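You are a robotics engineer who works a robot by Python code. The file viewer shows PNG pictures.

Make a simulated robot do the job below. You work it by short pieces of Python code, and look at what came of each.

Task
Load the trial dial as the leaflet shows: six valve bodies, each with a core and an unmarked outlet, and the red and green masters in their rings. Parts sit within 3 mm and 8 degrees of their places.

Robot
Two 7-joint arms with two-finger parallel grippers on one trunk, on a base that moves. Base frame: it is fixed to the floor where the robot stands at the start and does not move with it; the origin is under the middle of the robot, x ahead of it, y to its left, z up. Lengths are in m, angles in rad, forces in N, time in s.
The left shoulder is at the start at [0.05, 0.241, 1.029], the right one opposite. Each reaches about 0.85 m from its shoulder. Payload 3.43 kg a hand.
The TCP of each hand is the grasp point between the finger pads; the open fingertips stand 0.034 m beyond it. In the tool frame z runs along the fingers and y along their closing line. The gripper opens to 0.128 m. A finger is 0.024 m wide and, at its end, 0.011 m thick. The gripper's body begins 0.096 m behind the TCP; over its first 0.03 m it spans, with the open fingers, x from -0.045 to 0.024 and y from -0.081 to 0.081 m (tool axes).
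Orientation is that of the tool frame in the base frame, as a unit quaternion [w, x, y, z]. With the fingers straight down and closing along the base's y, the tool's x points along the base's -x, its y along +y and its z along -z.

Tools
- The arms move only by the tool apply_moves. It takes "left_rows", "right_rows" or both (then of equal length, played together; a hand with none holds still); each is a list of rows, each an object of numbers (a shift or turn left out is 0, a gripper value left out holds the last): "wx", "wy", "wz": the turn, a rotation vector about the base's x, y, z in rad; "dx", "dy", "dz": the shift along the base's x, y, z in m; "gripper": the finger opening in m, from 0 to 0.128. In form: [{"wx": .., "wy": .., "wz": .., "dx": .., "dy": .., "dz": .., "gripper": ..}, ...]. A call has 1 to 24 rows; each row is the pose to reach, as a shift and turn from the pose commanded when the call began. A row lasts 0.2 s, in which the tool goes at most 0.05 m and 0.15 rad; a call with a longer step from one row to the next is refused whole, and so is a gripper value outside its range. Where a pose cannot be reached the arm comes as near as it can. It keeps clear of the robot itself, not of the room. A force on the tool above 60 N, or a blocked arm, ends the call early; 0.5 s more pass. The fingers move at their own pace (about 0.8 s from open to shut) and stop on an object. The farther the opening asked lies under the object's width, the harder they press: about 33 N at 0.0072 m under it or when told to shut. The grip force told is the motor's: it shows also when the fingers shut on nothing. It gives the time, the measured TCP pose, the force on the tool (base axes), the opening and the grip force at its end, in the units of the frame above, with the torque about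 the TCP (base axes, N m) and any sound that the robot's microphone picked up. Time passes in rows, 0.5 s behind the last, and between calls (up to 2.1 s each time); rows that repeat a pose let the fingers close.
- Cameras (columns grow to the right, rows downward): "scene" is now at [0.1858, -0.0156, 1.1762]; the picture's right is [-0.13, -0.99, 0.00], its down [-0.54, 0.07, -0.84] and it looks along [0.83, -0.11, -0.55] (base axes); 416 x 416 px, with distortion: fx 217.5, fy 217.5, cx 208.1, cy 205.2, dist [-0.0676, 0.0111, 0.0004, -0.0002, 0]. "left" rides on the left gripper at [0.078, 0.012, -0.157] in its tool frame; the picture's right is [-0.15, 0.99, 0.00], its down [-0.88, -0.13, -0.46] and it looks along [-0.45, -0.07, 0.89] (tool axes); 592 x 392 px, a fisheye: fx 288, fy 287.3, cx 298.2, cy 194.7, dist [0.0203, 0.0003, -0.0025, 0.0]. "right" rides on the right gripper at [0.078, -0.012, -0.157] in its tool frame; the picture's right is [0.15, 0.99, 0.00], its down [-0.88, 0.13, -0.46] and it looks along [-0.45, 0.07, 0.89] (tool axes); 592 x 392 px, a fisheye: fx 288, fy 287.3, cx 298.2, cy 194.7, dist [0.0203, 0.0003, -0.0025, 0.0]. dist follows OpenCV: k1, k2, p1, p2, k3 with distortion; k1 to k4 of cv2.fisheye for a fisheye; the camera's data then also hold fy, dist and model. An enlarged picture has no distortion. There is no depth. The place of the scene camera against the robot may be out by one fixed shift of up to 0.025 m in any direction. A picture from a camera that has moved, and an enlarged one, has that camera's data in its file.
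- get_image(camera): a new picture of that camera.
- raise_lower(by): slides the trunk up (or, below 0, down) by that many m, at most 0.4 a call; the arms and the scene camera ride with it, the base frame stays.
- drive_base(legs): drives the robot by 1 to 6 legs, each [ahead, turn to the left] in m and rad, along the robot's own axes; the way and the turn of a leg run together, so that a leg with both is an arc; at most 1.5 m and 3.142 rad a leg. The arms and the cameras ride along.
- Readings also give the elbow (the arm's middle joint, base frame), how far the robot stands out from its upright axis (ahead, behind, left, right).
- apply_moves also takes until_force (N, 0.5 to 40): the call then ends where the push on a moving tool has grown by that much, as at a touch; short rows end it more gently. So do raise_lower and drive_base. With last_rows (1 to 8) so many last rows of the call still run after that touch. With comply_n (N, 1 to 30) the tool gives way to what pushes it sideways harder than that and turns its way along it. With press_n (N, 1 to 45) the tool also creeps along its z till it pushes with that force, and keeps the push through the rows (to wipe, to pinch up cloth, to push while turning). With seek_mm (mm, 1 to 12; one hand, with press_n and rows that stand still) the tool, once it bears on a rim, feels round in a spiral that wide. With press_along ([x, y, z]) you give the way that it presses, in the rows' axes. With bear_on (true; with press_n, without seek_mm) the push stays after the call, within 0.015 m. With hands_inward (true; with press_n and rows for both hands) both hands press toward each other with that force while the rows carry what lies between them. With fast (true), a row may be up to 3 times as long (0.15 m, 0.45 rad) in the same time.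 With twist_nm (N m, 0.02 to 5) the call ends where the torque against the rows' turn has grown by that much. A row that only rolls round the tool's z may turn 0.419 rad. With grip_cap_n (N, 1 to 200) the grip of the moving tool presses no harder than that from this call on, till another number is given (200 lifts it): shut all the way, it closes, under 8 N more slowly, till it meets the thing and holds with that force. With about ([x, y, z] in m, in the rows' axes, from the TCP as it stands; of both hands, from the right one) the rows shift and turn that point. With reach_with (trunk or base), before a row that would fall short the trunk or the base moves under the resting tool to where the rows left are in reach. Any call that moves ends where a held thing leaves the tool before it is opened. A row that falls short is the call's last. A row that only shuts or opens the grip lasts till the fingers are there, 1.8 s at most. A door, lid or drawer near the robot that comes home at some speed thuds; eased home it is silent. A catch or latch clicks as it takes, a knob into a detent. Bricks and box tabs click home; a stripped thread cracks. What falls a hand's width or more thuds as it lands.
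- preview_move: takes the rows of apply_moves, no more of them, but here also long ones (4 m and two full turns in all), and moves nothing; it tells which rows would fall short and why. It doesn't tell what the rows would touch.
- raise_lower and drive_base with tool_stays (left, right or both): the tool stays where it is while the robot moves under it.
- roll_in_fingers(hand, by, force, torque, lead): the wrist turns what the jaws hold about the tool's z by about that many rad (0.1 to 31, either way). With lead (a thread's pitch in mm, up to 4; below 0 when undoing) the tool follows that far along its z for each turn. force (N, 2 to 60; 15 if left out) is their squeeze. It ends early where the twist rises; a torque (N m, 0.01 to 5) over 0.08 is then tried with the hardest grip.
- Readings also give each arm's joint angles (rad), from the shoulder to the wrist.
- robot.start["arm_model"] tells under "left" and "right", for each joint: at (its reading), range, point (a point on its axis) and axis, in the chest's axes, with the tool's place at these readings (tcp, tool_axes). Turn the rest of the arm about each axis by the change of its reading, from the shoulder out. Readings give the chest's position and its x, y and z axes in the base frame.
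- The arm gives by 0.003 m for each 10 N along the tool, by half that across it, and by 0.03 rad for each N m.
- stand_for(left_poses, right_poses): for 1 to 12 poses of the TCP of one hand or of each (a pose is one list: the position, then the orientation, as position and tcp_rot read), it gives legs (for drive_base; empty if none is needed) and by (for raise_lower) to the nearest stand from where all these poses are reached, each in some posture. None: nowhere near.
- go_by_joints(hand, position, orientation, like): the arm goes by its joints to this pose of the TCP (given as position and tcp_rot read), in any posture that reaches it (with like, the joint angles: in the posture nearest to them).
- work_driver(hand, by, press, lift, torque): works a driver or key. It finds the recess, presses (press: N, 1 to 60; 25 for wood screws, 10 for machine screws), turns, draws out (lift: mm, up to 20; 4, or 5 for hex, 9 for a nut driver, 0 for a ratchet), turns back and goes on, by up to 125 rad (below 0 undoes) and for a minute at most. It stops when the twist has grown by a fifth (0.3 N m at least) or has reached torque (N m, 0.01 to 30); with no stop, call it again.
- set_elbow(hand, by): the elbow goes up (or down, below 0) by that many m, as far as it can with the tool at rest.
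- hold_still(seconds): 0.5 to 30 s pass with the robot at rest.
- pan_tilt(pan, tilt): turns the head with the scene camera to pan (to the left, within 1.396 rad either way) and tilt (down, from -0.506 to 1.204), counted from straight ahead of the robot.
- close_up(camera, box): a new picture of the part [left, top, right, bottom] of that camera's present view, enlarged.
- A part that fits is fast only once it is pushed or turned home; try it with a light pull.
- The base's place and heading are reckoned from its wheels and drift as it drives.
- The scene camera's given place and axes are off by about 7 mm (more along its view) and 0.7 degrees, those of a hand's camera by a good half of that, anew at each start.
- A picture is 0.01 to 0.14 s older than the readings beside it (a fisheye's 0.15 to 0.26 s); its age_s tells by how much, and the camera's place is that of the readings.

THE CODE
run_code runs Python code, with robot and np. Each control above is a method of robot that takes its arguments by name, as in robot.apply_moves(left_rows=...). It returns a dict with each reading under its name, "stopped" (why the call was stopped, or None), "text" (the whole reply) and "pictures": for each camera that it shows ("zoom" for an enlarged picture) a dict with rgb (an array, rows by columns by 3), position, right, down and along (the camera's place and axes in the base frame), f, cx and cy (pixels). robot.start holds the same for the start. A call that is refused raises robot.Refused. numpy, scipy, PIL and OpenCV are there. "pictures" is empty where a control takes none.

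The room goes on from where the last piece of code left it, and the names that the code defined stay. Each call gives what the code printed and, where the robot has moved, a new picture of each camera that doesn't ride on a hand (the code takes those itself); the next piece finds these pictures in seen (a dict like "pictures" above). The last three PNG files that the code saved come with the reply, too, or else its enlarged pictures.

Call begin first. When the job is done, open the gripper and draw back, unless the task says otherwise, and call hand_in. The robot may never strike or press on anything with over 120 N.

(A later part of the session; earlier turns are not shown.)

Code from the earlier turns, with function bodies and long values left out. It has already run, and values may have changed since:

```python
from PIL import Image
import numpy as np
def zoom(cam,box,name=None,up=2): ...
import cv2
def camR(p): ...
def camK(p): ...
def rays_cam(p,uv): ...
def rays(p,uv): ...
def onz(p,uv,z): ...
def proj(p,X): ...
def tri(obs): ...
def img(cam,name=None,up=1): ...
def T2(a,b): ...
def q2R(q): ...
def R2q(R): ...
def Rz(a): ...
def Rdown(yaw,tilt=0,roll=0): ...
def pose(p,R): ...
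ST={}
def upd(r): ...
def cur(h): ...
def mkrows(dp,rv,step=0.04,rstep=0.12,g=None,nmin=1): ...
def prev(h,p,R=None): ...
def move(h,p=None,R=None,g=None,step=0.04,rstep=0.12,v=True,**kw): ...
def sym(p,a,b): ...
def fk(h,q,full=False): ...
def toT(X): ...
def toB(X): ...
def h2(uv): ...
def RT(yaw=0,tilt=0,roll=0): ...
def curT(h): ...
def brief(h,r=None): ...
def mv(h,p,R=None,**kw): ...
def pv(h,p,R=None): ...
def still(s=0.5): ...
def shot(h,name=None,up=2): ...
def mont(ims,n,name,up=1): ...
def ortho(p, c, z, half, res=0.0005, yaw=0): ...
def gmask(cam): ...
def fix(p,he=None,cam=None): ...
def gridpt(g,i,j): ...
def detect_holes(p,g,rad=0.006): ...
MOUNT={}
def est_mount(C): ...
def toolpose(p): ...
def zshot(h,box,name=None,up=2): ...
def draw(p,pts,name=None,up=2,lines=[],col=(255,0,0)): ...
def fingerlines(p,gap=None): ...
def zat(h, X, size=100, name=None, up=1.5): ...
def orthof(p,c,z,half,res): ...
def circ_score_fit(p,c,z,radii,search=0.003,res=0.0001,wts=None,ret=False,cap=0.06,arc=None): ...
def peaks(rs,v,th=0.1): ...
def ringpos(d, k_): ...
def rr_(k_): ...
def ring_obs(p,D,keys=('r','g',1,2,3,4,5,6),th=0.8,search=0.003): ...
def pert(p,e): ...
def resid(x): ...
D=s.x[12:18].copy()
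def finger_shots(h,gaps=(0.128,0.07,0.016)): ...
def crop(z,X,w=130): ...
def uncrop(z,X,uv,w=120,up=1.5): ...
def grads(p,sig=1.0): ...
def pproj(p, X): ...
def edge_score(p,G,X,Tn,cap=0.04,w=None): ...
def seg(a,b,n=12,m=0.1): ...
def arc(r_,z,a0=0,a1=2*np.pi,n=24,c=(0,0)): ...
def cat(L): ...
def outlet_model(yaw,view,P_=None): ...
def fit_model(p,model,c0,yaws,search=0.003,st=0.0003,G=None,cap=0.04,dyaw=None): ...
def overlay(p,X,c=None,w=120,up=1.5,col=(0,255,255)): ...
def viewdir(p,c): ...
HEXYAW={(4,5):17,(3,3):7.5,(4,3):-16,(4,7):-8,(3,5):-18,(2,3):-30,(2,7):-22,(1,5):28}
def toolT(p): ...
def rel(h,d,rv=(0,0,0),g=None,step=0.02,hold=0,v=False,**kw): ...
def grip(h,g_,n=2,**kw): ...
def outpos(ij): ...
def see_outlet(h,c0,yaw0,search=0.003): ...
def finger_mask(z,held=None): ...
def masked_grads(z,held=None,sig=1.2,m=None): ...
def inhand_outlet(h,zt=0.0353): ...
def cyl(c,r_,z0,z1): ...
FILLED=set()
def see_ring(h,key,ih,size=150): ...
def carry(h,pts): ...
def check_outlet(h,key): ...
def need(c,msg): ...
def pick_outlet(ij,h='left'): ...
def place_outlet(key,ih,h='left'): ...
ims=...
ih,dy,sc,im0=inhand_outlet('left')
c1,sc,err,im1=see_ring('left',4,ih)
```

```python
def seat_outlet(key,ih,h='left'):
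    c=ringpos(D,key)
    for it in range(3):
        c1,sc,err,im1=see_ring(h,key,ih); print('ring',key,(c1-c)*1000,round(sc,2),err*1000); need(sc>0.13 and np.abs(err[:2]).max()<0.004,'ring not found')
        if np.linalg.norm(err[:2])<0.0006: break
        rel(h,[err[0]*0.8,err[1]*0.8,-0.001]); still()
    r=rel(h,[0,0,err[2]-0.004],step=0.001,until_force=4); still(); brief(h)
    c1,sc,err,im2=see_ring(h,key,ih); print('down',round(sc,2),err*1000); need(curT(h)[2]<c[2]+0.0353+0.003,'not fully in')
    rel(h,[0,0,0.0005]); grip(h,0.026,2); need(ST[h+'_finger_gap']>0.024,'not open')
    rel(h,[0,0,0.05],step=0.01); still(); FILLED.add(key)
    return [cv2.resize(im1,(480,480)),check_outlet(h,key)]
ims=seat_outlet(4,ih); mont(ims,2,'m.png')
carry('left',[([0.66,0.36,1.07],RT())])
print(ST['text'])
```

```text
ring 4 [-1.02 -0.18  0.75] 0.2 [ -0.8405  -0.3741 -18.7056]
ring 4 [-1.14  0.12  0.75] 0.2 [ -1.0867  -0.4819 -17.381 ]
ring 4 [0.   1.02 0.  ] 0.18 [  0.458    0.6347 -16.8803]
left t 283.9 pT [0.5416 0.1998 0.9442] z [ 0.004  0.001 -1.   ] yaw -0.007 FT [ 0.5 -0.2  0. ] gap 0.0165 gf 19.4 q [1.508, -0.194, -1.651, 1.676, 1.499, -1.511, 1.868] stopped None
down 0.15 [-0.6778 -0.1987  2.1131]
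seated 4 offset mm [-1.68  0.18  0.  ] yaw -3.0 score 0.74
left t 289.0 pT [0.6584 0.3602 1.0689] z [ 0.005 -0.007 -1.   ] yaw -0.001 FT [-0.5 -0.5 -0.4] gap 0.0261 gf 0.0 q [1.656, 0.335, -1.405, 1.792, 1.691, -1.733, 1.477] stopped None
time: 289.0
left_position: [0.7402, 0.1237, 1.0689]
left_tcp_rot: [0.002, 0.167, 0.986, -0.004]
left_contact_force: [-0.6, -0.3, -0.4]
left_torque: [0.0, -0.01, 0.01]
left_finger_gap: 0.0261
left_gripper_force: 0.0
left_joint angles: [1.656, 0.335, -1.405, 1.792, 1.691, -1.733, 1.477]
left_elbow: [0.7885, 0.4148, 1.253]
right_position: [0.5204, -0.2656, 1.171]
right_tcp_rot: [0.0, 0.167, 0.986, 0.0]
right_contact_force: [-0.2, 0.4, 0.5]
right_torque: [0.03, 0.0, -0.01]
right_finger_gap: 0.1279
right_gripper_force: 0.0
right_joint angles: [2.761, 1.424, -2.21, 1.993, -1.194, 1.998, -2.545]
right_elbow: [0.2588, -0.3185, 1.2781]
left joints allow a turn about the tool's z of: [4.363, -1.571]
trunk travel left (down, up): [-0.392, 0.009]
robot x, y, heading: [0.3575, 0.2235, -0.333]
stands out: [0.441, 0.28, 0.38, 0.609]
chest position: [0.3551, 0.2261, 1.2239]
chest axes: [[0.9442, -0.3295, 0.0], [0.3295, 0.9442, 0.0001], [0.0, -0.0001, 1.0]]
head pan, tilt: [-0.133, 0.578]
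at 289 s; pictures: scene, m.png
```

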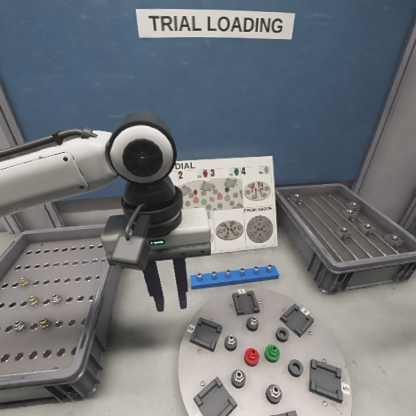

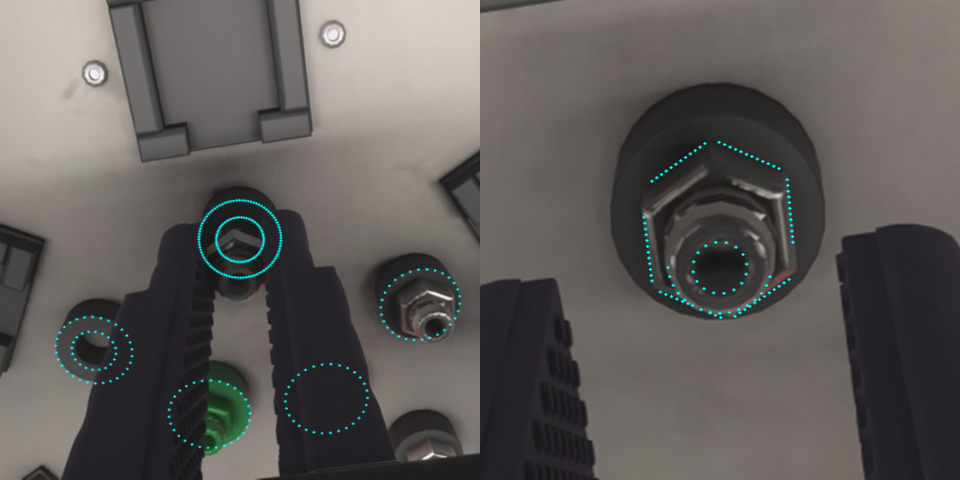

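```python
r=upd(robot.drive_base(legs=[[0,-0.18]])); print(r['stopped'],r['robot x, y, heading'])
def register_dial(h,search=0.012,size=200):
    z=zat(h,D[:3],size); p=fix(z); G=masked_grads(z,None,2.0)
    def model(y,view):
        L=[]; d_=np.r_[0,0,0,y,D[4],D[5]]
        for k_ in ('r','g',1,2,3,4,5,6):
            d=ringpos(d_,k_); L.append(arc(0.0143 if k_ in('r','g') else 0.0128,0,n=24,c=d))
            if k_ not in FILLED: L.append(arc(0.0074,0,n=16,c=d))
        return cat(L)
    c,y,sc=fit_model(p,model,D[:3],D[3]+np.arange(-0.04,0.041,0.01),search,0.0006,G=G,cap=0.03)
    c,y,sc=fit_model(p,model,c,y+np.arange(-0.006,0.0061,0.003),0.001,0.0002,G=masked_grads(z,None,1.0))
    return c,y,sc,overlay(p,model(y,0)[0]+c,c,296,1.0)
carry('left',[([0.64,0.20,1.05],RT())]); grip('left',0.128,2); carry('left',[([0.64,0.20,1.02],RT())]); still()
c,y,sc,im=register_dial('left'); print(c,y,sc,D); Image.fromarray(im).save('a.png')
for k_ in (5,6): print(k_,pv('left',ringpos(D,k_)+[0,0,0.035],RT()))
```

```text
None [0.3557, 0.2284, -0.517]
left t 291.4 pT [0.6403 0.1998 1.0503] z [ 0.002  0.    -1.   ] yaw -0.003 FT [ 0.4  0.4 -0.2] gap 0.0261 gf 0.0 q [1.642, 0.049, -1.449, 1.56, 1.642, -1.7, 1.696] stopped None
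left t 293.8 pT [0.6393 0.1984 1.0209] z [ 0.002  0.    -1.   ] yaw -0.003 FT [-0.2  0.3 -0.1] gap 0.1283 gf 0.1 q [1.59, 0.056, -1.487, 1.578, 1.59, -1.656, 1.702] stopped None
[0.6081 0.1992 0.9104] -0.0013930067176909284 0.874932859120493 [ 0.6076  0.1994  0.9104 -0.0001  0.0631  0.0207]
5 every row is in reach
6 every row is in reach
at 294 s; pictures: scene, a.png
```

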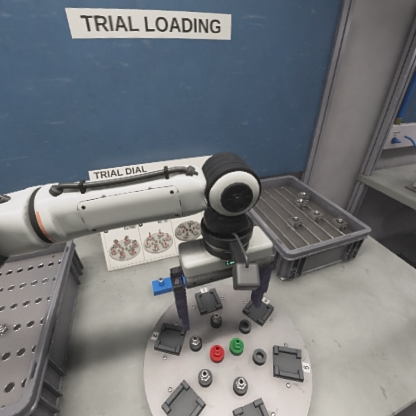

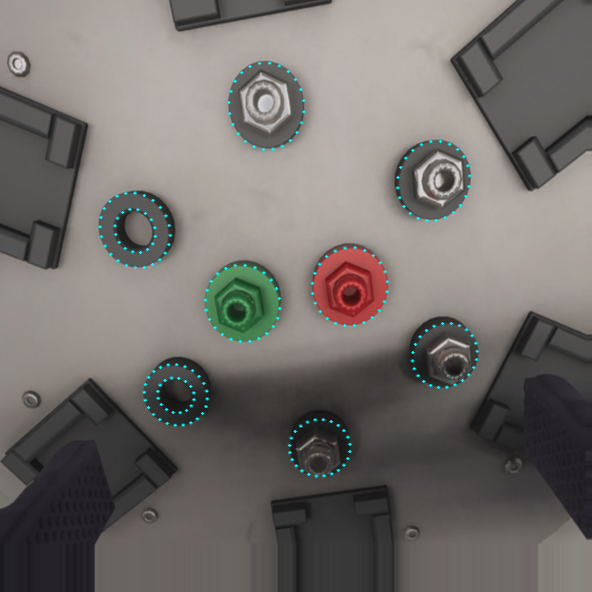

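```python
def place_outlet(key,ih,h='left'):
    c=ringpos(D,key); p0=curT(h)
    carry(h,[([p0[0],p0[1],1.07],None),([0.66,0.36,1.07],RT()),(c+[0,0,0.10],RT()),(c+[0,0,0.0353+0.013+0.006],RT())]); still()
    return seat_outlet(key,ih,h)
ims=[]
for ij,key in [((2,3),6),((1,5),5)]:
    ih,a=pick_outlet(ij); ims+=a+place_outlet(key,ih); mont(ims,4,'m.png')
```

```text
left t 302.5 pT [0.7589 0.6255 1.0011] z [ 0.002  0.002 -1.   ] yaw -0.525 FT [ 0.2  0.7 -0.6] gap 0.0303 gf 0.1 q [1.501, 1.229, -1.424, 1.808, 1.564, -1.653, 0.232] stopped None
hover -30.0 0.72 [ -1.5796   1.3102 -25.0207]
low -28.5 0.73 [ 0.2191 -0.4987 -6.5916]
left t 307.1 pT [0.7568 0.6258 0.9763] z [ 0.002  0.002 -1.   ] yaw -0.525 FT [ 0.9 -0.1  2.6] gap 0.0303 gf 0.1 q [1.447, 1.236, -1.442, 1.812, 1.532, -1.59, 0.229] stopped None
left t 308.9 pT [0.7568 0.6257 0.9763] z [ 0.002  0.002 -1.   ] yaw -0.525 FT [ 0.   0.5 -0.6] gap 0.0161 gf 19.1 q [1.447, 1.236, -1.442, 1.812, 1.532, -1.592, 0.23] stopped None
in hand [-0.7962  0.0233 35.3003] 1.0 0.5 0.0161
left t 316.6 pT [0.6404 0.1439 0.9627] z [-0.004 -0.003 -1.   ] yaw 0.005 FT [-0.8  0.9  0.1] gap 0.0161 gf 19.2 q [1.482, -0.126, -1.559, 1.339, 1.482, -1.571, 1.651] stopped None
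ring 6 [ 0.9  -0.3   0.75] 0.44 [ -1.0658   0.7496 -16.7996]
ring 6 [-0.3  -0.54  0.  ] 0.42 [ -0.6814   0.8235 -16.665 ]
ring 6 [0.84 0.06 0.75] 0.43 [ -0.329   -0.5706 -14.8383]
left t 323.6 pT [0.6387 0.1435 0.9526] z [-0.002 -0.    -1.   ] yaw 0.005 FT [ 2.4 -1.1  0.3] gap 0.0161 gf 18.5 q [1.463, -0.124, -1.573, 1.344, 1.463, -1.555, 1.656] stopped None
down 0.35 [-0.5242  0.1871 -6.407 ]
Traceback (most recent call last):
  File "code45", line 8, in <module>
    ih,a=pick_outlet(ij); ims+=a+place_outlet(key,ih); mont(ims,4,'m.png')
                                 ~~~~~~~~~~~~^^^^^^^^
  File "code45", line 5, in place_outlet
    return seat_outlet(key,ih,h)
  File "code43", line 9, in seat_outlet
    c1,sc,err,im2=see_ring(h,key,ih); print('down',round(sc,2),err*1000); need(curT(h)[2]<c[2]+0.0353+0.003,'not fully in')
                                                                          ~~~~^^^^^^^^^^^^^^^^^^^^^^^^^^^^^^^^^^^^^^^^^^^^^
  File "code39", line 4, in need
    if not c: raise RuntimeError(msg)
              ^^^^^^^^^^^^^^^^^^^^^^^
RuntimeError: not fully in
at 324 s; pictures: scene, 573_zoom.png, 577_zoom.png, 583_zoom.png
```

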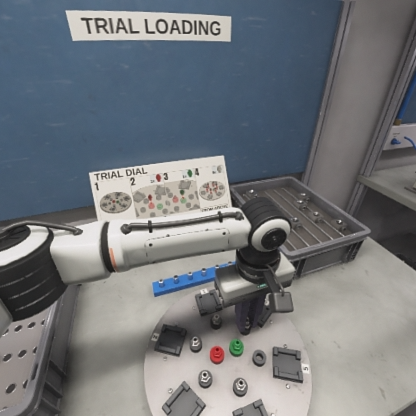

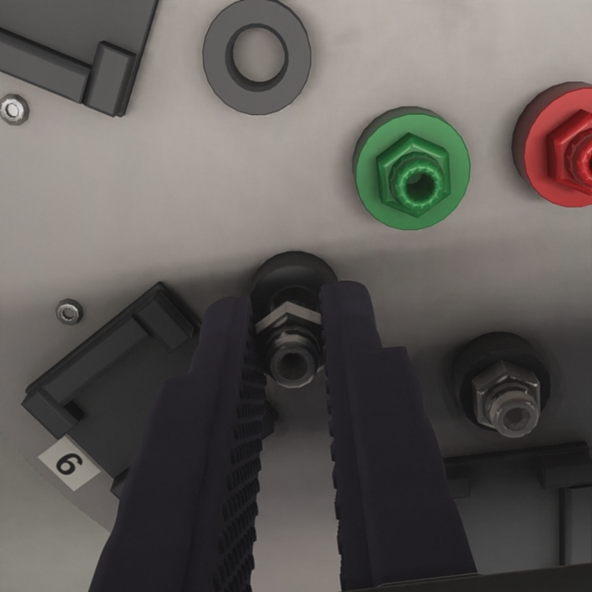

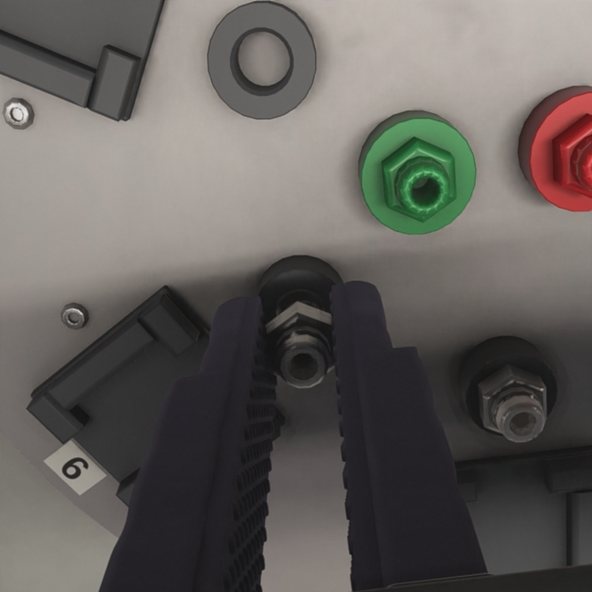

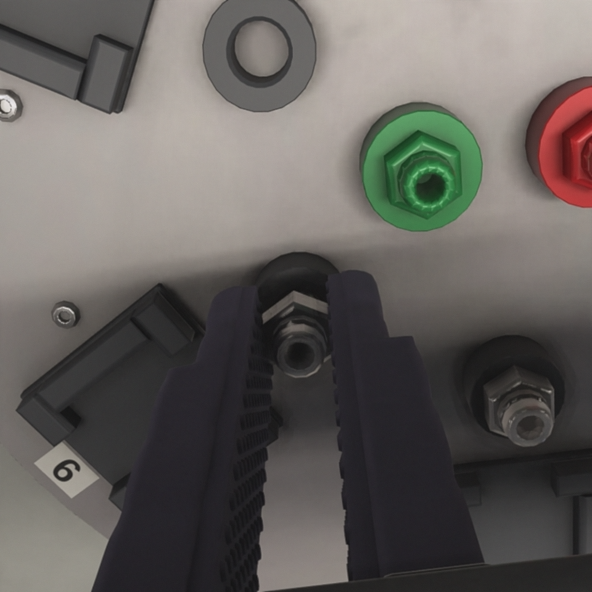

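```python
def finish_outlet(key,h='left'):
    c=ringpos(D,key)
    for it in range(4):
        if curT(h)[2]<c[2]+0.0353+0.0012: break
        F=toT(ST[h+'_contact_force']); d=np.clip(F[:2]*0.00025,-0.0008,0.0008)
        rel(h,[d[0],d[1],0]); rel(h,[0,0,c[2]+0.0353-0.003-curT(h)[2]],step=0.001,until_force=5); still(); brief(h)
    need(curT(h)[2]<c[2]+0.0353+0.002,'not fully in')
    rel(h,[0,0,0.0005]); grip(h,0.026,2); need(ST[h+'_finger_gap']>0.024,'not open')
    rel(h,[0,0,0.05],step=0.01); still(); FILLED.add(key)
    return check_outlet(h,key)
def seat_outlet(key,ih,h='left'):
    c=ringpos(D,key)
    for it in range(3):
        c1,sc,err,im1=see_ring(h,key,ih); print('ring',key,(c1-c)*1000,round(sc,2),err*1000); need(sc>0.13 and np.abs(err[:2]).max()<0.004,'ring not found')
        if np.linalg.norm(err[:2])<0.0007: break
        rel(h,[err[0]*0.8,err[1]*0.8,-0.001]); still()
    r=rel(h,[0,0,err[2]-0.004],step=0.001,until_force=4); still(); brief(h)
    need(curT(h)[2]<c[2]+0.0353+0.009,'on the rim')
    return [cv2.resize(im1,(480,480)),finish_outlet(key,h)]
im6=finish_outlet(6); Image.fromarray(im6).save('a.png')
```

```text
left t 326.6 pT [0.6383 0.1434 0.9424] z [-0.004 -0.001 -1.   ] yaw 0.003 FT [-0.6 -0.2  0.4] gap 0.0161 gf 19.4 q [1.445, -0.126, -1.583, 1.333, 1.452, -1.545, 1.649] stopped None
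seated 6 offset mm [ 0.6  -0.84  0.  ] yaw 0.0 score 0.72
at 330 s; pictures: scene, a.png
```

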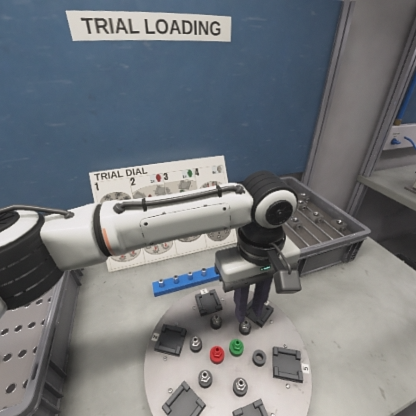

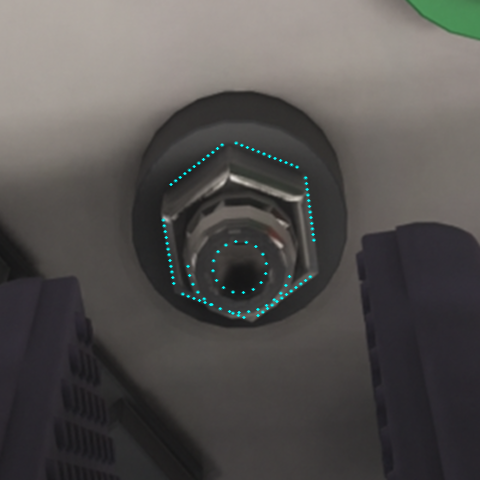

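```python
HEXYAW[(1,5)]=-32
ih,a=pick_outlet((1,5)); ims=a+place_outlet(5,ih); mont(ims,4,'m.png')
```

```text
left t 335.0 pT [0.7001 0.6777 1.0022] z [ 0.002 -0.    -1.   ] yaw -0.563 FT [ 0.  -0.6 -0.9] gap 0.0303 gf 0.1 q [1.386, 1.489, -1.333, 1.997, 1.58, -1.625, 0.127] stopped None
hover -33.0 0.62 [  1.8061  -0.2726 -25.8419]
low -33.5 0.66 [ 0.1334  0.1189 -6.1806]
left t 340.0 pT [0.7016 0.6766 0.9771] z [-0.002 -0.002 -1.   ] yaw -0.576 FT [1.6 0.7 0.4] gap 0.0303 gf 0.0 q [1.332, 1.482, -1.361, 1.988, 1.541, -1.552, 0.11] stopped None
left t 341.9 pT [0.701  0.6763 0.9769] z [-0.002 -0.002 -1.   ] yaw -0.576 FT [-0.8 -0.3  0.7] gap 0.0163 gf 19.8 q [1.333, 1.484, -1.36, 1.988, 1.543, -1.555, 0.11] stopped None
in hand [ 0.3856  0.2265 35.3003] 1.5 0.5 0.0163
left t 349.7 pT [0.5775 0.1455 0.9639] z [ 0.004 -0.001 -1.   ] yaw -0.001 FT [ 0.  -0.1  0. ] gap 0.0163 gf 19.5 q [1.52, -0.145, -1.592, 1.531, 1.517, -1.553, 1.855] stopped None
ring 5 [-1.92  0.66 -1.5 ] 0.3 [ -4.0363  -1.1473 -21.0838]
Traceback (most recent call last):
  File "code47", line 3, in <module>
    ih,a=pick_outlet((1,5)); ims=a+place_outlet(5,ih); mont(ims,4,'m.png')
                                   ~~~~~~~~~~~~^^^^^^
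  File "code45", line 5, in place_outlet
    return seat_outlet(key,ih,h)
  File "code46", line 15, in seat_outlet
    c1,sc,err,im1=see_ring(h,key,ih); print('ring',key,(c1-c)*1000,round(sc,2),err*1000); need(sc>0.13 and np.abs(err[:2]).max()<0.004,'ring not found')
                                                                                          ~~~~^^^^^^^^^^^^^^^^^^^^^^^^^^^^^^^^^^^^^^^^^^^^^^^^^^^^^^^^^^
  File "code39", line 4, in need
    if not c: raise RuntimeError(msg)
              ^^^^^^^^^^^^^^^^^^^^^^^
RuntimeError: ring not found
at 350 s; pictures: scene, 605_zoom.png, 612_zoom.png, 619_zoom.png
```

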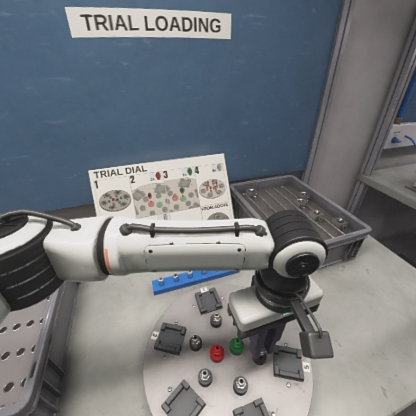

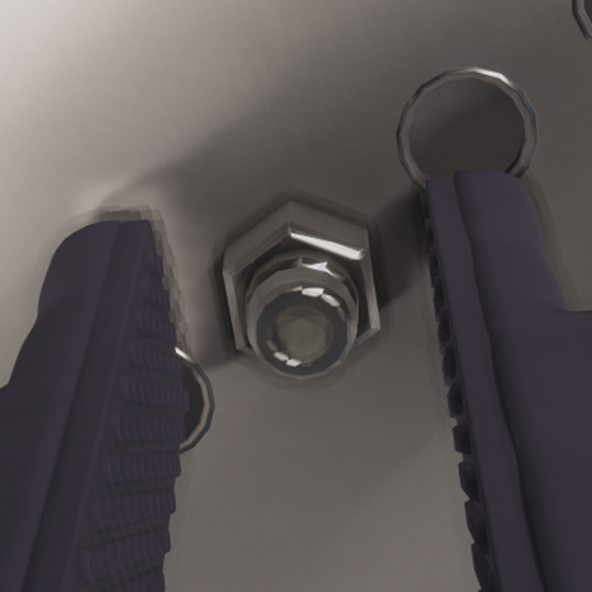

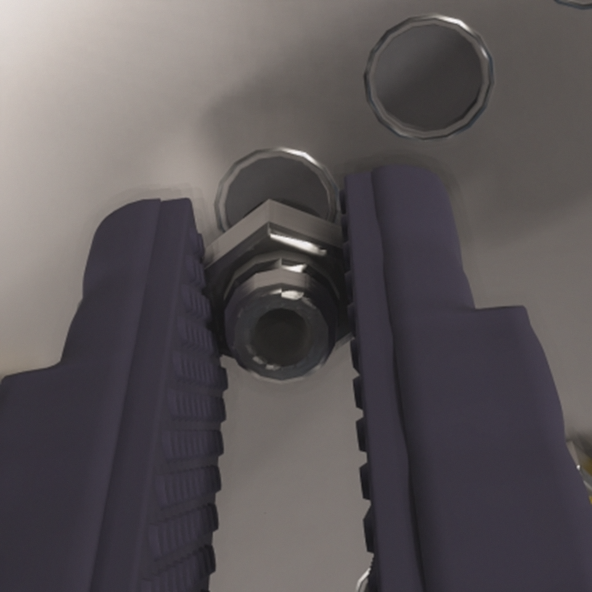

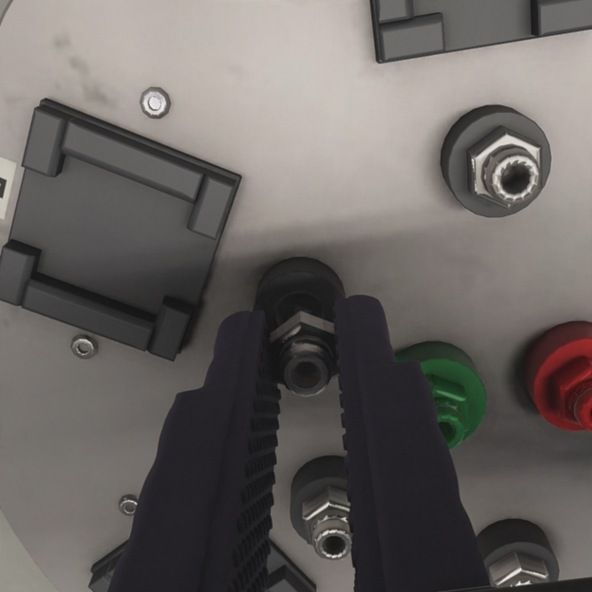

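```python
rel('left',[-0.003,-0.001,-0.001]); still(); brief('left')
c1,sc,err,im1=see_ring('left',5,ih); print((c1-ringpos(D,5))*1000,sc,err*1000)
Image.fromarray(cv2.resize(im1,(900,900))).save('a.png')
```

```text
left t 351.3 pT [0.5744 0.1452 0.9633] z [-0.004  0.001 -1.   ] yaw -0.003 FT [ 0.9 -0.2 -0.7] gap 0.0163 gf 19.1 q [1.517, -0.152, -1.59, 1.52, 1.522, -1.557, 1.854] stopped None
[-1.08  0.    1.5 ] 0.2964361503316154 [  0.6668  -0.0778 -16.0179]
at 351 s; pictures: scene, a.png
```

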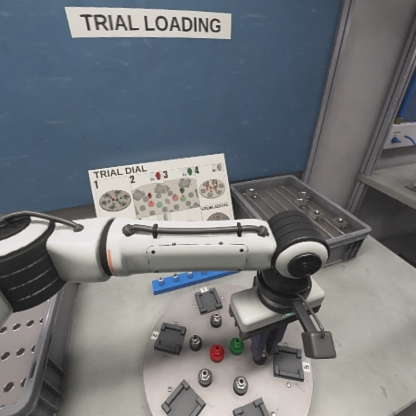

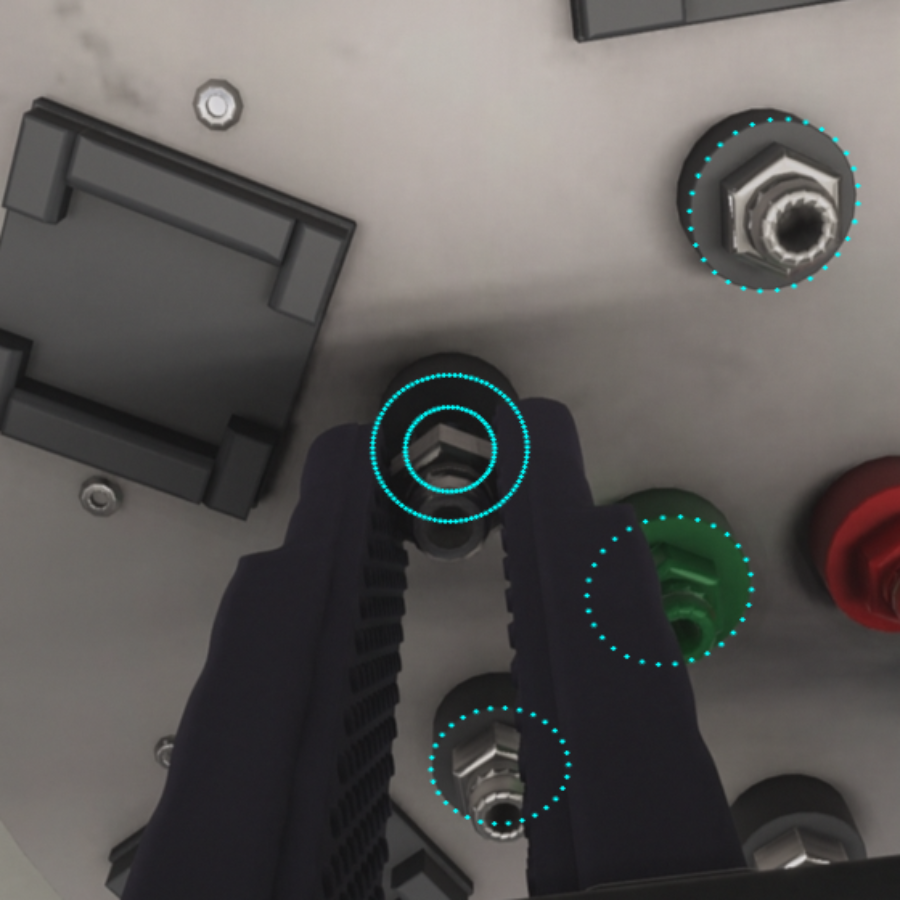

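```python
ims=seat_outlet(5,ih); mont(ims,2,'a.png')
grip('left',0.128,1) if False else None
carry('left',[([0.58,0.17,1.03],RT())]); grip('left',0.128,2)
NV=[]
def nestpos(k_,Rn=0.1155,z=0.899,d=None):
    d=D if d is None else d; a=(k_-1)*np.pi/3+d[3]; return np.array([d[0]+Rn*np.cos(a),d[1]+Rn*np.sin(a),z])
for p,y,t in [([0.62,0.30,1.0],0,0),([0.55,0.30,0.99],0,0.35),([0.56,0.28,1.0],-1.2,0),([0.58,0.33,1.0],1.0,0)]:
    s_=pv('left',p,RT(y,t))
    if 'every row' not in s_: print(p,y,t,s_); continue
    mv('left',p,RT(y,t)); still(); NV.append(zat('left',nestpos(3),110))
mont([z['rgb'] for z in NV],2,'m.png',1.4)
```

```text
ring 5 [-1.08  0.    1.5 ] 0.3 [  0.6668  -0.0778 -16.0179]
left t 354.4 pT [0.575  0.1437 0.9545] z [ 0.  0. -1.] yaw -0.003 FT [ 1.8 -1.1  1.1] gap 0.0163 gf 18.7 q [1.504, -0.15, -1.602, 1.525, 1.506, -1.546, 1.857] stopped None
left t 356.7 pT [0.5773 0.1439 0.9539] z [ 0.006 -0.001 -1.   ] yaw -0.001 FT [ 2.4 -1.7 -1.1] gap 0.0163 gf 19.4 q [1.503, -0.148, -1.606, 1.529, 1.499, -1.543, 1.861] stopped None
left t 360.0 pT [0.5756 0.1439 0.9456] z [ 0.004 -0.001 -1.   ] yaw -0.001 FT [ 2.4 -0.1  2. ] gap 0.0163 gf 18.9 q [1.485, -0.15, -1.62, 1.524, 1.484, -1.529, 1.857] stopped None
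seated 5 offset mm [-1.14 -0.3   0.  ] yaw 0.0 score 0.78
left t 364.1 pT [0.5795 0.1692 1.0295] z [ 0.    -0.002 -1.   ] yaw -0.001 FT [ 0.5  0.3 -0.4] gap 0.0259 gf 0.0 q [1.602, -0.068, -1.461, 1.621, 1.607, -1.674, 1.874] stopped None
left t 366.7 pT [0.6216 0.3026 0.9982] z [-0.001 -0.006 -1.   ] yaw -0.001 FT [ 0.9 -0.5 -0.4] gap 0.1281 gf 0.1 q [1.548, 0.38, -1.492, 1.977, 1.578, -1.637, 1.777] stopped None
left t 368.2 pT [0.5487 0.2991 0.9927] z [ 0.346 -0.005 -0.938] yaw 0.001 FT [ 0.1 -0.7 -0.4] gap 0.1281 gf 0.1 q [1.655, 0.141, -1.642, 2.318, 1.337, -1.719, 2.347] stopped None
left t 371.4 pT [0.5585 0.2797 0.9979] z [ 0.008 -0.002 -1.   ] yaw -1.199 FT [-0.3 -0.5  0.1] gap 0.1281 gf 0.1 q [1.616, 0.257, -1.566, 2.077, 1.611, -1.567, 0.801] stopped None
left t 376.1 pT [0.5802 0.3301 1.0015] z [-0.001 -0.006 -1.   ] yaw 1.001 FT [0.5 0.6 0.3] gap 0.1281 gf 0.1 q [1.665, 0.454, -1.607, 2.171, 1.641, -1.522, 2.897] stopped None
at 377 s; pictures: scene, a.png, m.png
```

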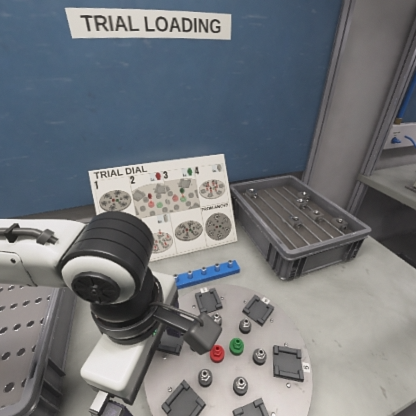

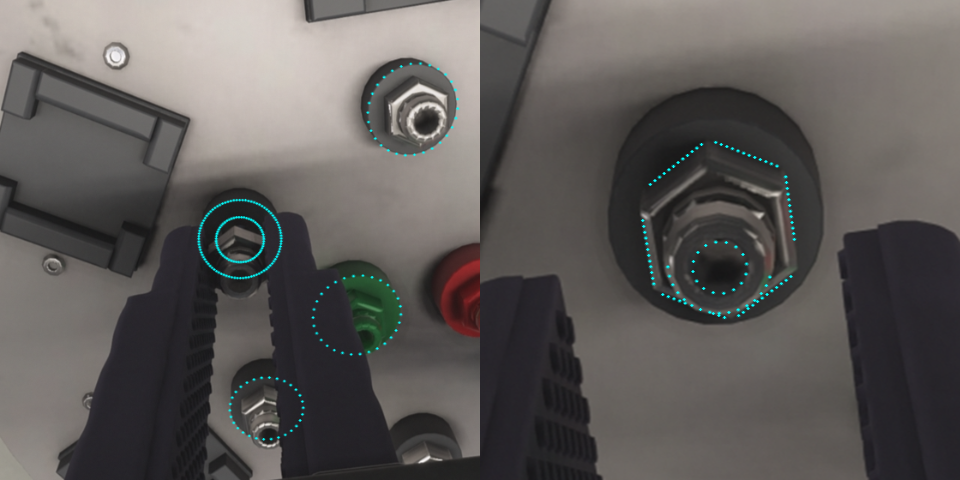

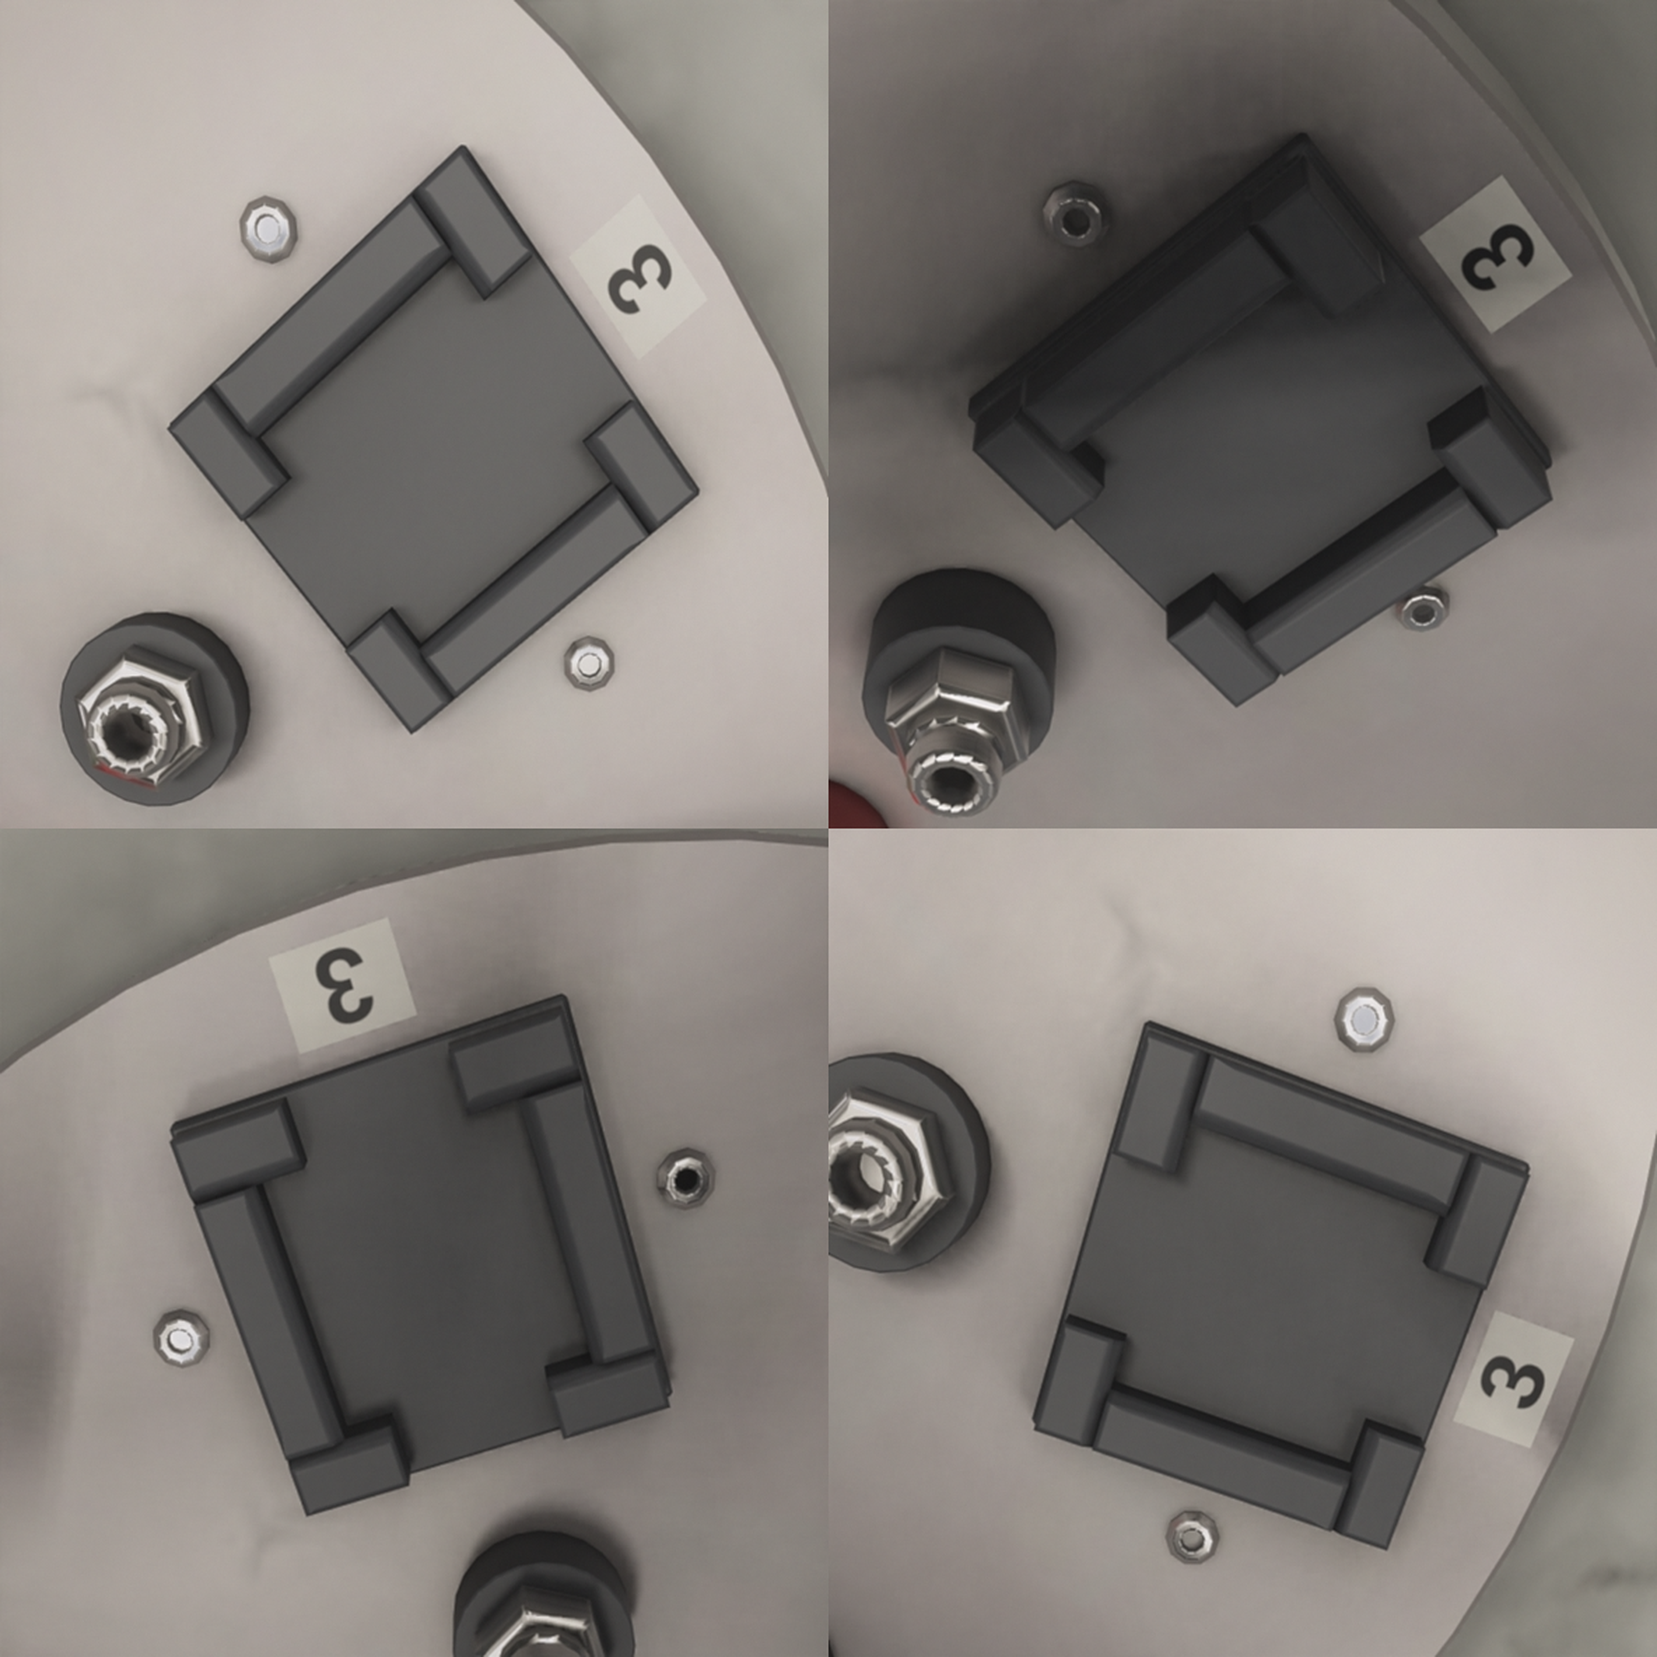

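```python
def mpx(i,uv): 
    u,v=(np.array(uv,float)+0.5)/1.4-0.5; return np.array([u-592*(i%2),v-592*(i//2)])
def nestframe(X,k_=3,d=None):
    d=D if d is None else d; return (np.array(X)-[d[0],d[1],0])@Rz((k_-1)*np.pi/3+d[3])
pts={'label A':[(642,195),(1502,176),(388,918),(1574,1338)],'label C':[(640,359),(1492,333),(301,1053),(1453,1421)],
 'inner post top corner far':[(412,733),(1237,706),(307,1514),(1037,1428)],
 'screw1':[(267,229),(1075,220),(687,1180),(1191,1538)],'screw2':[(589,665),(1423,611),(180,1340),(1365,1020)],
 'outer post top corner':[(698,491),(1551,498),(172,1141),(1527,1176)]}
pts['inner post top corner far']=[(412,733),(1237,706),(307,1514),(1147,1028)]
for n,L in pts.items():
    X,e=tri([(fix(z),mpx(i,uv)) for i,(z,uv) in enumerate(zip(NV,L))]); print(n,nestframe(toT(X))*1000,np.round(np.array(e)*1000,1))
def grid_over(o,res,every=0.005):
    o=o.copy(); n=o.shape[0]//2; m=o.shape[1]//2; s_=int(round(every/res))
    for i in range(n%s_,o.shape[0],s_):
        for j in range(m%s_,o.shape[1],s_): cv2.circle(o,(j,i),2 if (i==n or j==m) else 1,(0,255,255),-1)
    return o
def gam(o,g_=0.6): return (255*(o/255.)**g_).astype(np.uint8)
mont([grid_over(gam(ortho(fix(z),nestpos(3),0.906,0.036,0.0001,2*np.pi/3)),0.0001) for z in NV],2,'m.png')
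```

```text
label A [159.7601   1.954  884.5649] [ 5.3  1.8 10.5  5.6]
label C [147.8088  -2.5549 910.7714] [5.6 3.4 7.7 3.9]
inner post top corner far [104.6727   6.6478 960.5597] [27.4 11.6  8.6 22.3]
screw1 [120.0287   2.0339 923.1509] [29.7 39.9 37.4 30.8]
screw2 [127.6135   9.6524 975.3822] [35.2 15.4  9.4 27.9]
outer post top corner [145.1147   6.8102 960.1343] [27.4 10.2  8.4 21.4]
at 377 s; pictures: m.png
```

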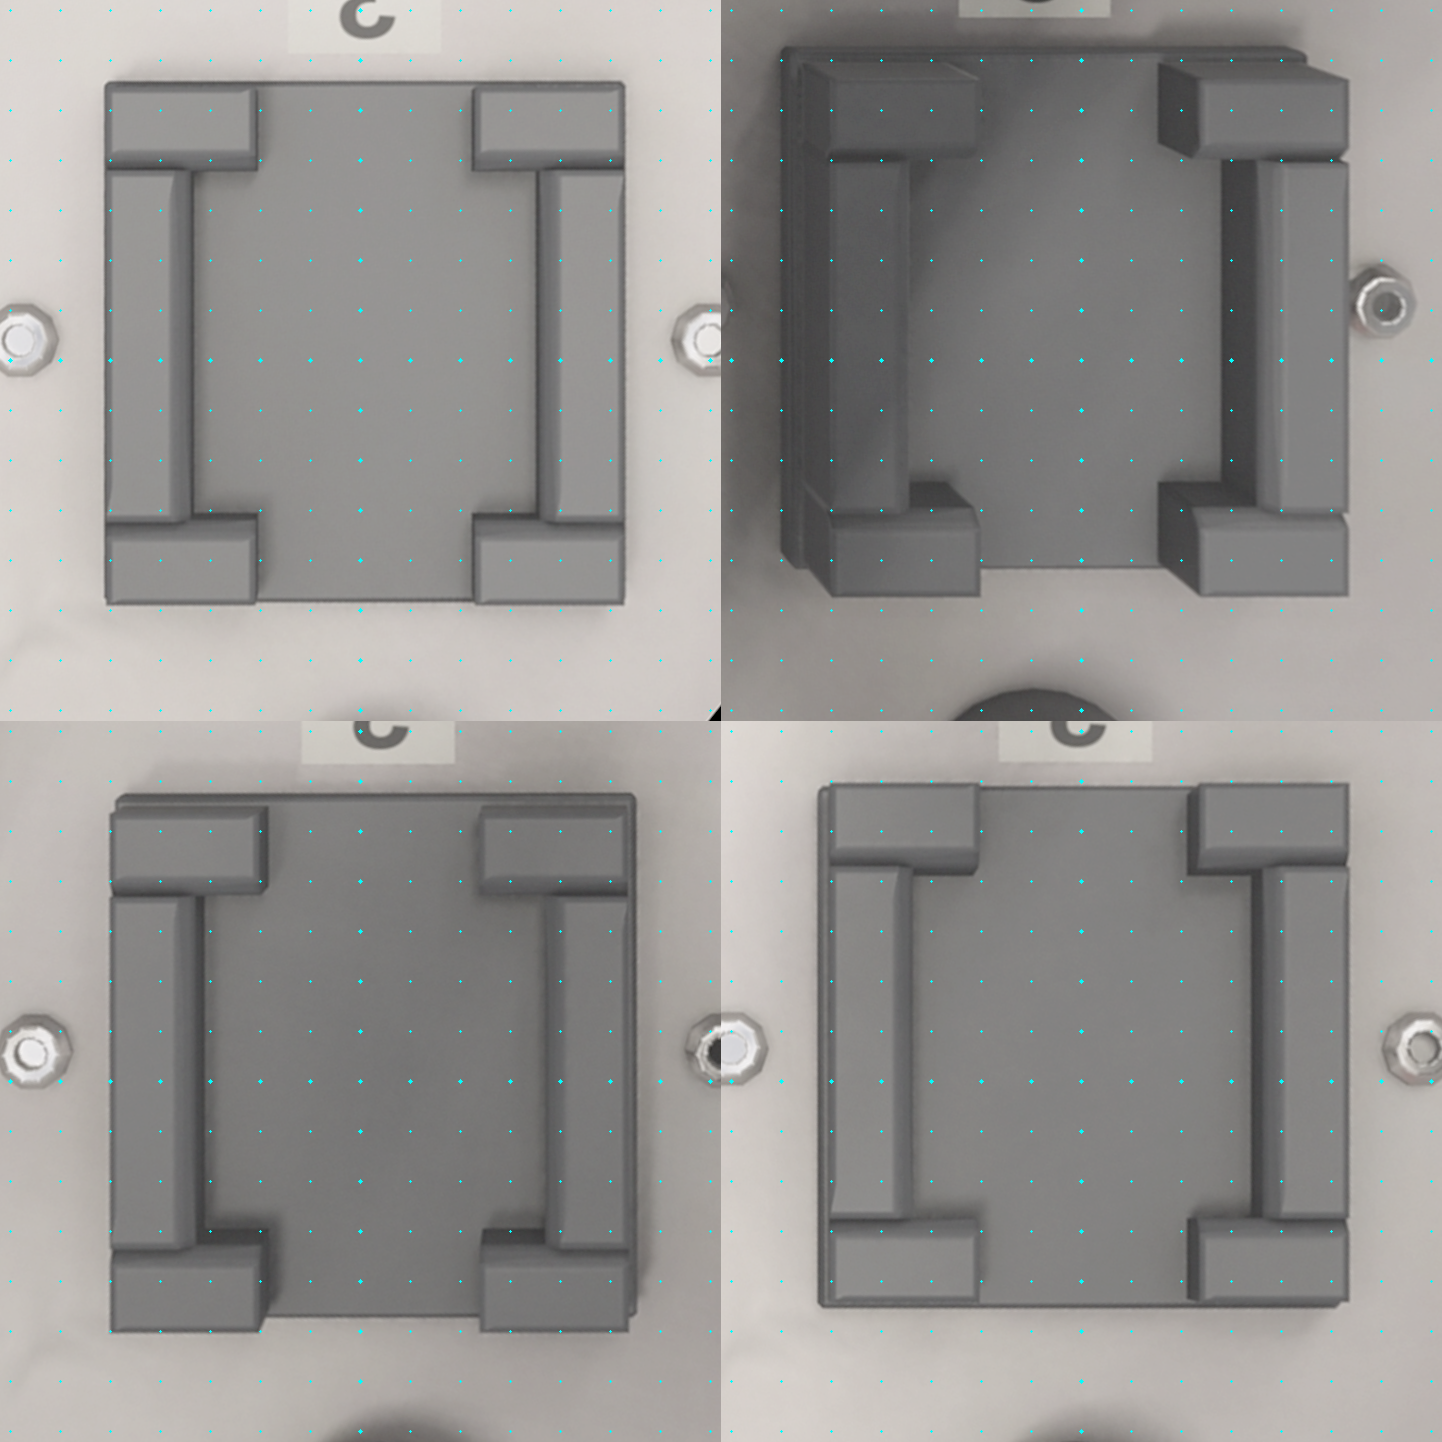

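```python
for z in NV:
    o=nestframe(toT(fix(z)['position'])); print(o)
o=nestframe(toT(fix(NV[1])['position']))
for nm,v,sh in [('floor at post',-0.008,0.0039),('floor at rail',-0.0145,0.0036),('base',0.028,0.0049)]:
    tn=(o[1]-v)/(o[2]-0.906); print(nm,tn,sh/tn)
for nm,u,sh in [('floor inner',0.1155-0.021,0.0028),('outer base',0.1155+0.029,0.0031)]:
    tn=(o[0]-u)/(o[2]-0.906); print(nm,tn,sh/tn)
pts={'label A':[(642,195),(1502,176),(388,918)],'label C':[(640,359),(1492,333),(301,1053)],'inner post top':[(412,733),(1237,706),(307,1514)]}
for n,L in pts.items():
    X,e=tri([(fix(z),mpx(i,uv)) for i,(z,uv) in enumerate(zip(NV,L))]); print(n,nestframe(toT(X))*1000,np.round(np.array(e)*1000,1))
carry('left',[([0.58,0.36,1.08],RT(0.5)),([0.62,0.52,1.12],RT(0))])
brief('right')
print(pv('right',[0.70,-0.10,1.12],RT(0,0.3)))
```

```text
[0.1311 0.0012 1.1649]
[0.1911 0.1077 1.1205]
[ 0.1691 -0.0224  1.1641]
[0.1042 0.0327 1.1667]
floor at post 0.5392686140174169 0.007232017400282154
floor at rail 0.5695708550602754 0.0063205481249896936
base 0.37144081747235486 0.013191872754707932
floor inner 0.45029807965196217 0.006218103355368815
outer base 0.2172039177838203 0.014272302413464668
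label A [158.4686  -0.1614 879.4084] [7.8 1.2 8. ]
label C [148.2732  -1.1315 911.43  ] [7.1 2.7 6.2]
inner post top [107.4086  -0.7712 959.9192] [21.1 10.  15.5]
left t 379.5 pT [0.6172 0.5226 1.1203] z [-0.009 -0.008 -1.   ] yaw 0.001 FT [-0.1 -0.8 -0.5] gap 0.1281 gf 0.0 q [1.735, 1.121, -1.23, 2.25, 1.958, -1.89, 1.393] stopped None
right t 379.5 pT [ 0.501  -0.1307  1.1709] z [ 0.002  0.004 -1.   ] yaw -0.183 FT [-0.7  0.3 -0.5] gap 0.1279 gf 0.1 q [2.763, 1.422, -2.213, 1.991, -1.192, 1.997, -2.543] stopped None
every row is in reach
at 379 s; pictures: scene
```

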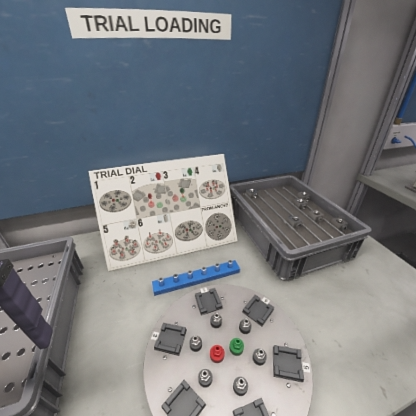

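```python
MOUNT['right']=(MOUNT['left'][0],MOUNT['left'][1])
CR=[]
views=[([0.60,0.10,1.08],0,0),([0.63,0.18,1.02],0,0),([0.61,0.19,1.0],0.7,0),([0.60,0.19,1.0],-0.8,0),([0.60,0.18,1.02],-1.6,0),([0.60,0.19,1.02],-2.4,0),([0.57,0.17,1.0],0,0.35),([0.66,0.19,1.0],0,-0.15),([0.60,0.16,1.0],0.5,0.3),([0.68,0.17,1.02],-0.3,0)]
def zat0(h,X,size):
    p=shot(h); u,v=proj(p,toB(X))[0]; u=np.clip(u,size/2,592-size/2); v=np.clip(v,size/2,392-size/2)
    z=zshot(h,[u-size/2,v-size/2,u+size/2,v+size/2]); return p,z
for p,y,t in views:
    s_=pv('right',p,RT(y,t))
    if 'every row' not in s_: print(p,y,t,s_); continue
    mv('right',p,RT(y,t)); still(); CR.append(zat0('right',D[:3],190))
MOUNT['right']=est_mount([c[0] for c in CR]); print(MOUNT['right'][0].T)
mont([c[1]['rgb'] for c in CR],4,'m.png',0.75)
```

```text
right t 381.4 pT [0.6003 0.1006 1.0787] z [-0.007 -0.005 -1.   ] yaw -0.001 FT [0.8 0.1 0.6] gap 0.1279 gf 0.1 q [2.248, 0.709, -2.032, 2.07, -1.117, 1.367, -2.133] stopped None
right t 382.9 pT [0.63   0.1809 1.0203] z [-0.003 -0.005 -1.   ] yaw -0.001 FT [-0.3  0.2 -0.4] gap 0.1279 gf 0.1 q [2.096, 0.408, -2.046, 1.939, -1.183, 1.199, -1.984] stopped None
right t 385.0 pT [0.6117 0.1901 1.0003] z [ 0.006 -0.006 -1.   ] yaw 0.699 FT [0.4 0.4 0.1] gap 0.1279 gf 0.1 q [2.016, 0.421, -1.991, 2.012, -1.286, 1.21, -2.567] stopped None
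right t 388.5 pT [0.5996 0.1898 0.9992] z [ 0.004 -0.001 -1.   ] yaw -0.794 FT [-0.2 -0.5  0.6] gap 0.1279 gf 0.1 q [2.169, 0.36, -2.147, 2.059, -1.182, 1.049, -1.096] stopped None
right t 390.7 pT [0.5999 0.1806 1.0205] z [ 0.008  0.004 -1.   ] yaw -1.604 FT [-0.4  0.4 -0.6] gap 0.1279 gf 0.0 q [2.306, 0.349, -2.234, 2.072, -1.052, 0.988, -0.389] stopped None
right t 393.1 pT [0.5996 0.1893 1.0199] z [ 0.001  0.005 -1.   ] yaw -2.404 FT [-0.2  0.8  0.2] gap 0.1279 gf 0.1 q [2.375, 0.262, -2.302, 2.054, -0.942, 0.909, 0.354] stopped None
right t 398.2 pT [0.5697 0.1695 0.9998] z [ 0.344 -0.004 -0.939] yaw -0.000 FT [0.2 0.5 0.5] gap 0.1279 gf 0.1 q [2.375, 0.353, -2.286, 2.475, -1.754, 0.85, -1.276] stopped None
right t 400.1 pT [0.6602 0.1916 1.0002] z [-0.154  0.004 -0.988] yaw 0.008 FT [ 0.2  0.5 -0.5] gap 0.1279 gf 0.1 q [2.023, 0.272, -2.114, 1.658, -0.995, 1.248, -2.208] stopped None
right t 402.1 pT [0.6008 0.1606 1.0009] z [ 0.262  0.15  -0.953] yaw 0.498 FT [-0.6 -0.4 -0.1] gap 0.1279 gf 0.1 q [2.21, 0.639, -2.224, 2.342, -1.621, 0.867, -2.185] stopped None
right t 404.7 pT [0.6807 0.1715 1.0206] z [-0.004 -0.002 -1.   ] yaw -0.302 FT [0.1 0.  0.2] gap 0.1279 gf 0.0 q [2.105, 0.342, -2.129, 1.74, -1.094, 1.176, -1.868] stopped None
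[ 0.078  -0.0109 -0.1558] [0.0006 0.0011 0.0006] [0.0013 0.0011 0.0011]
[[ 0.1469  0.9891 -0.0005]
 [-0.8806  0.1306 -0.4556]
 [-0.4506  0.0674  0.8902]]
at 405 s; pictures: scene, m.png
```

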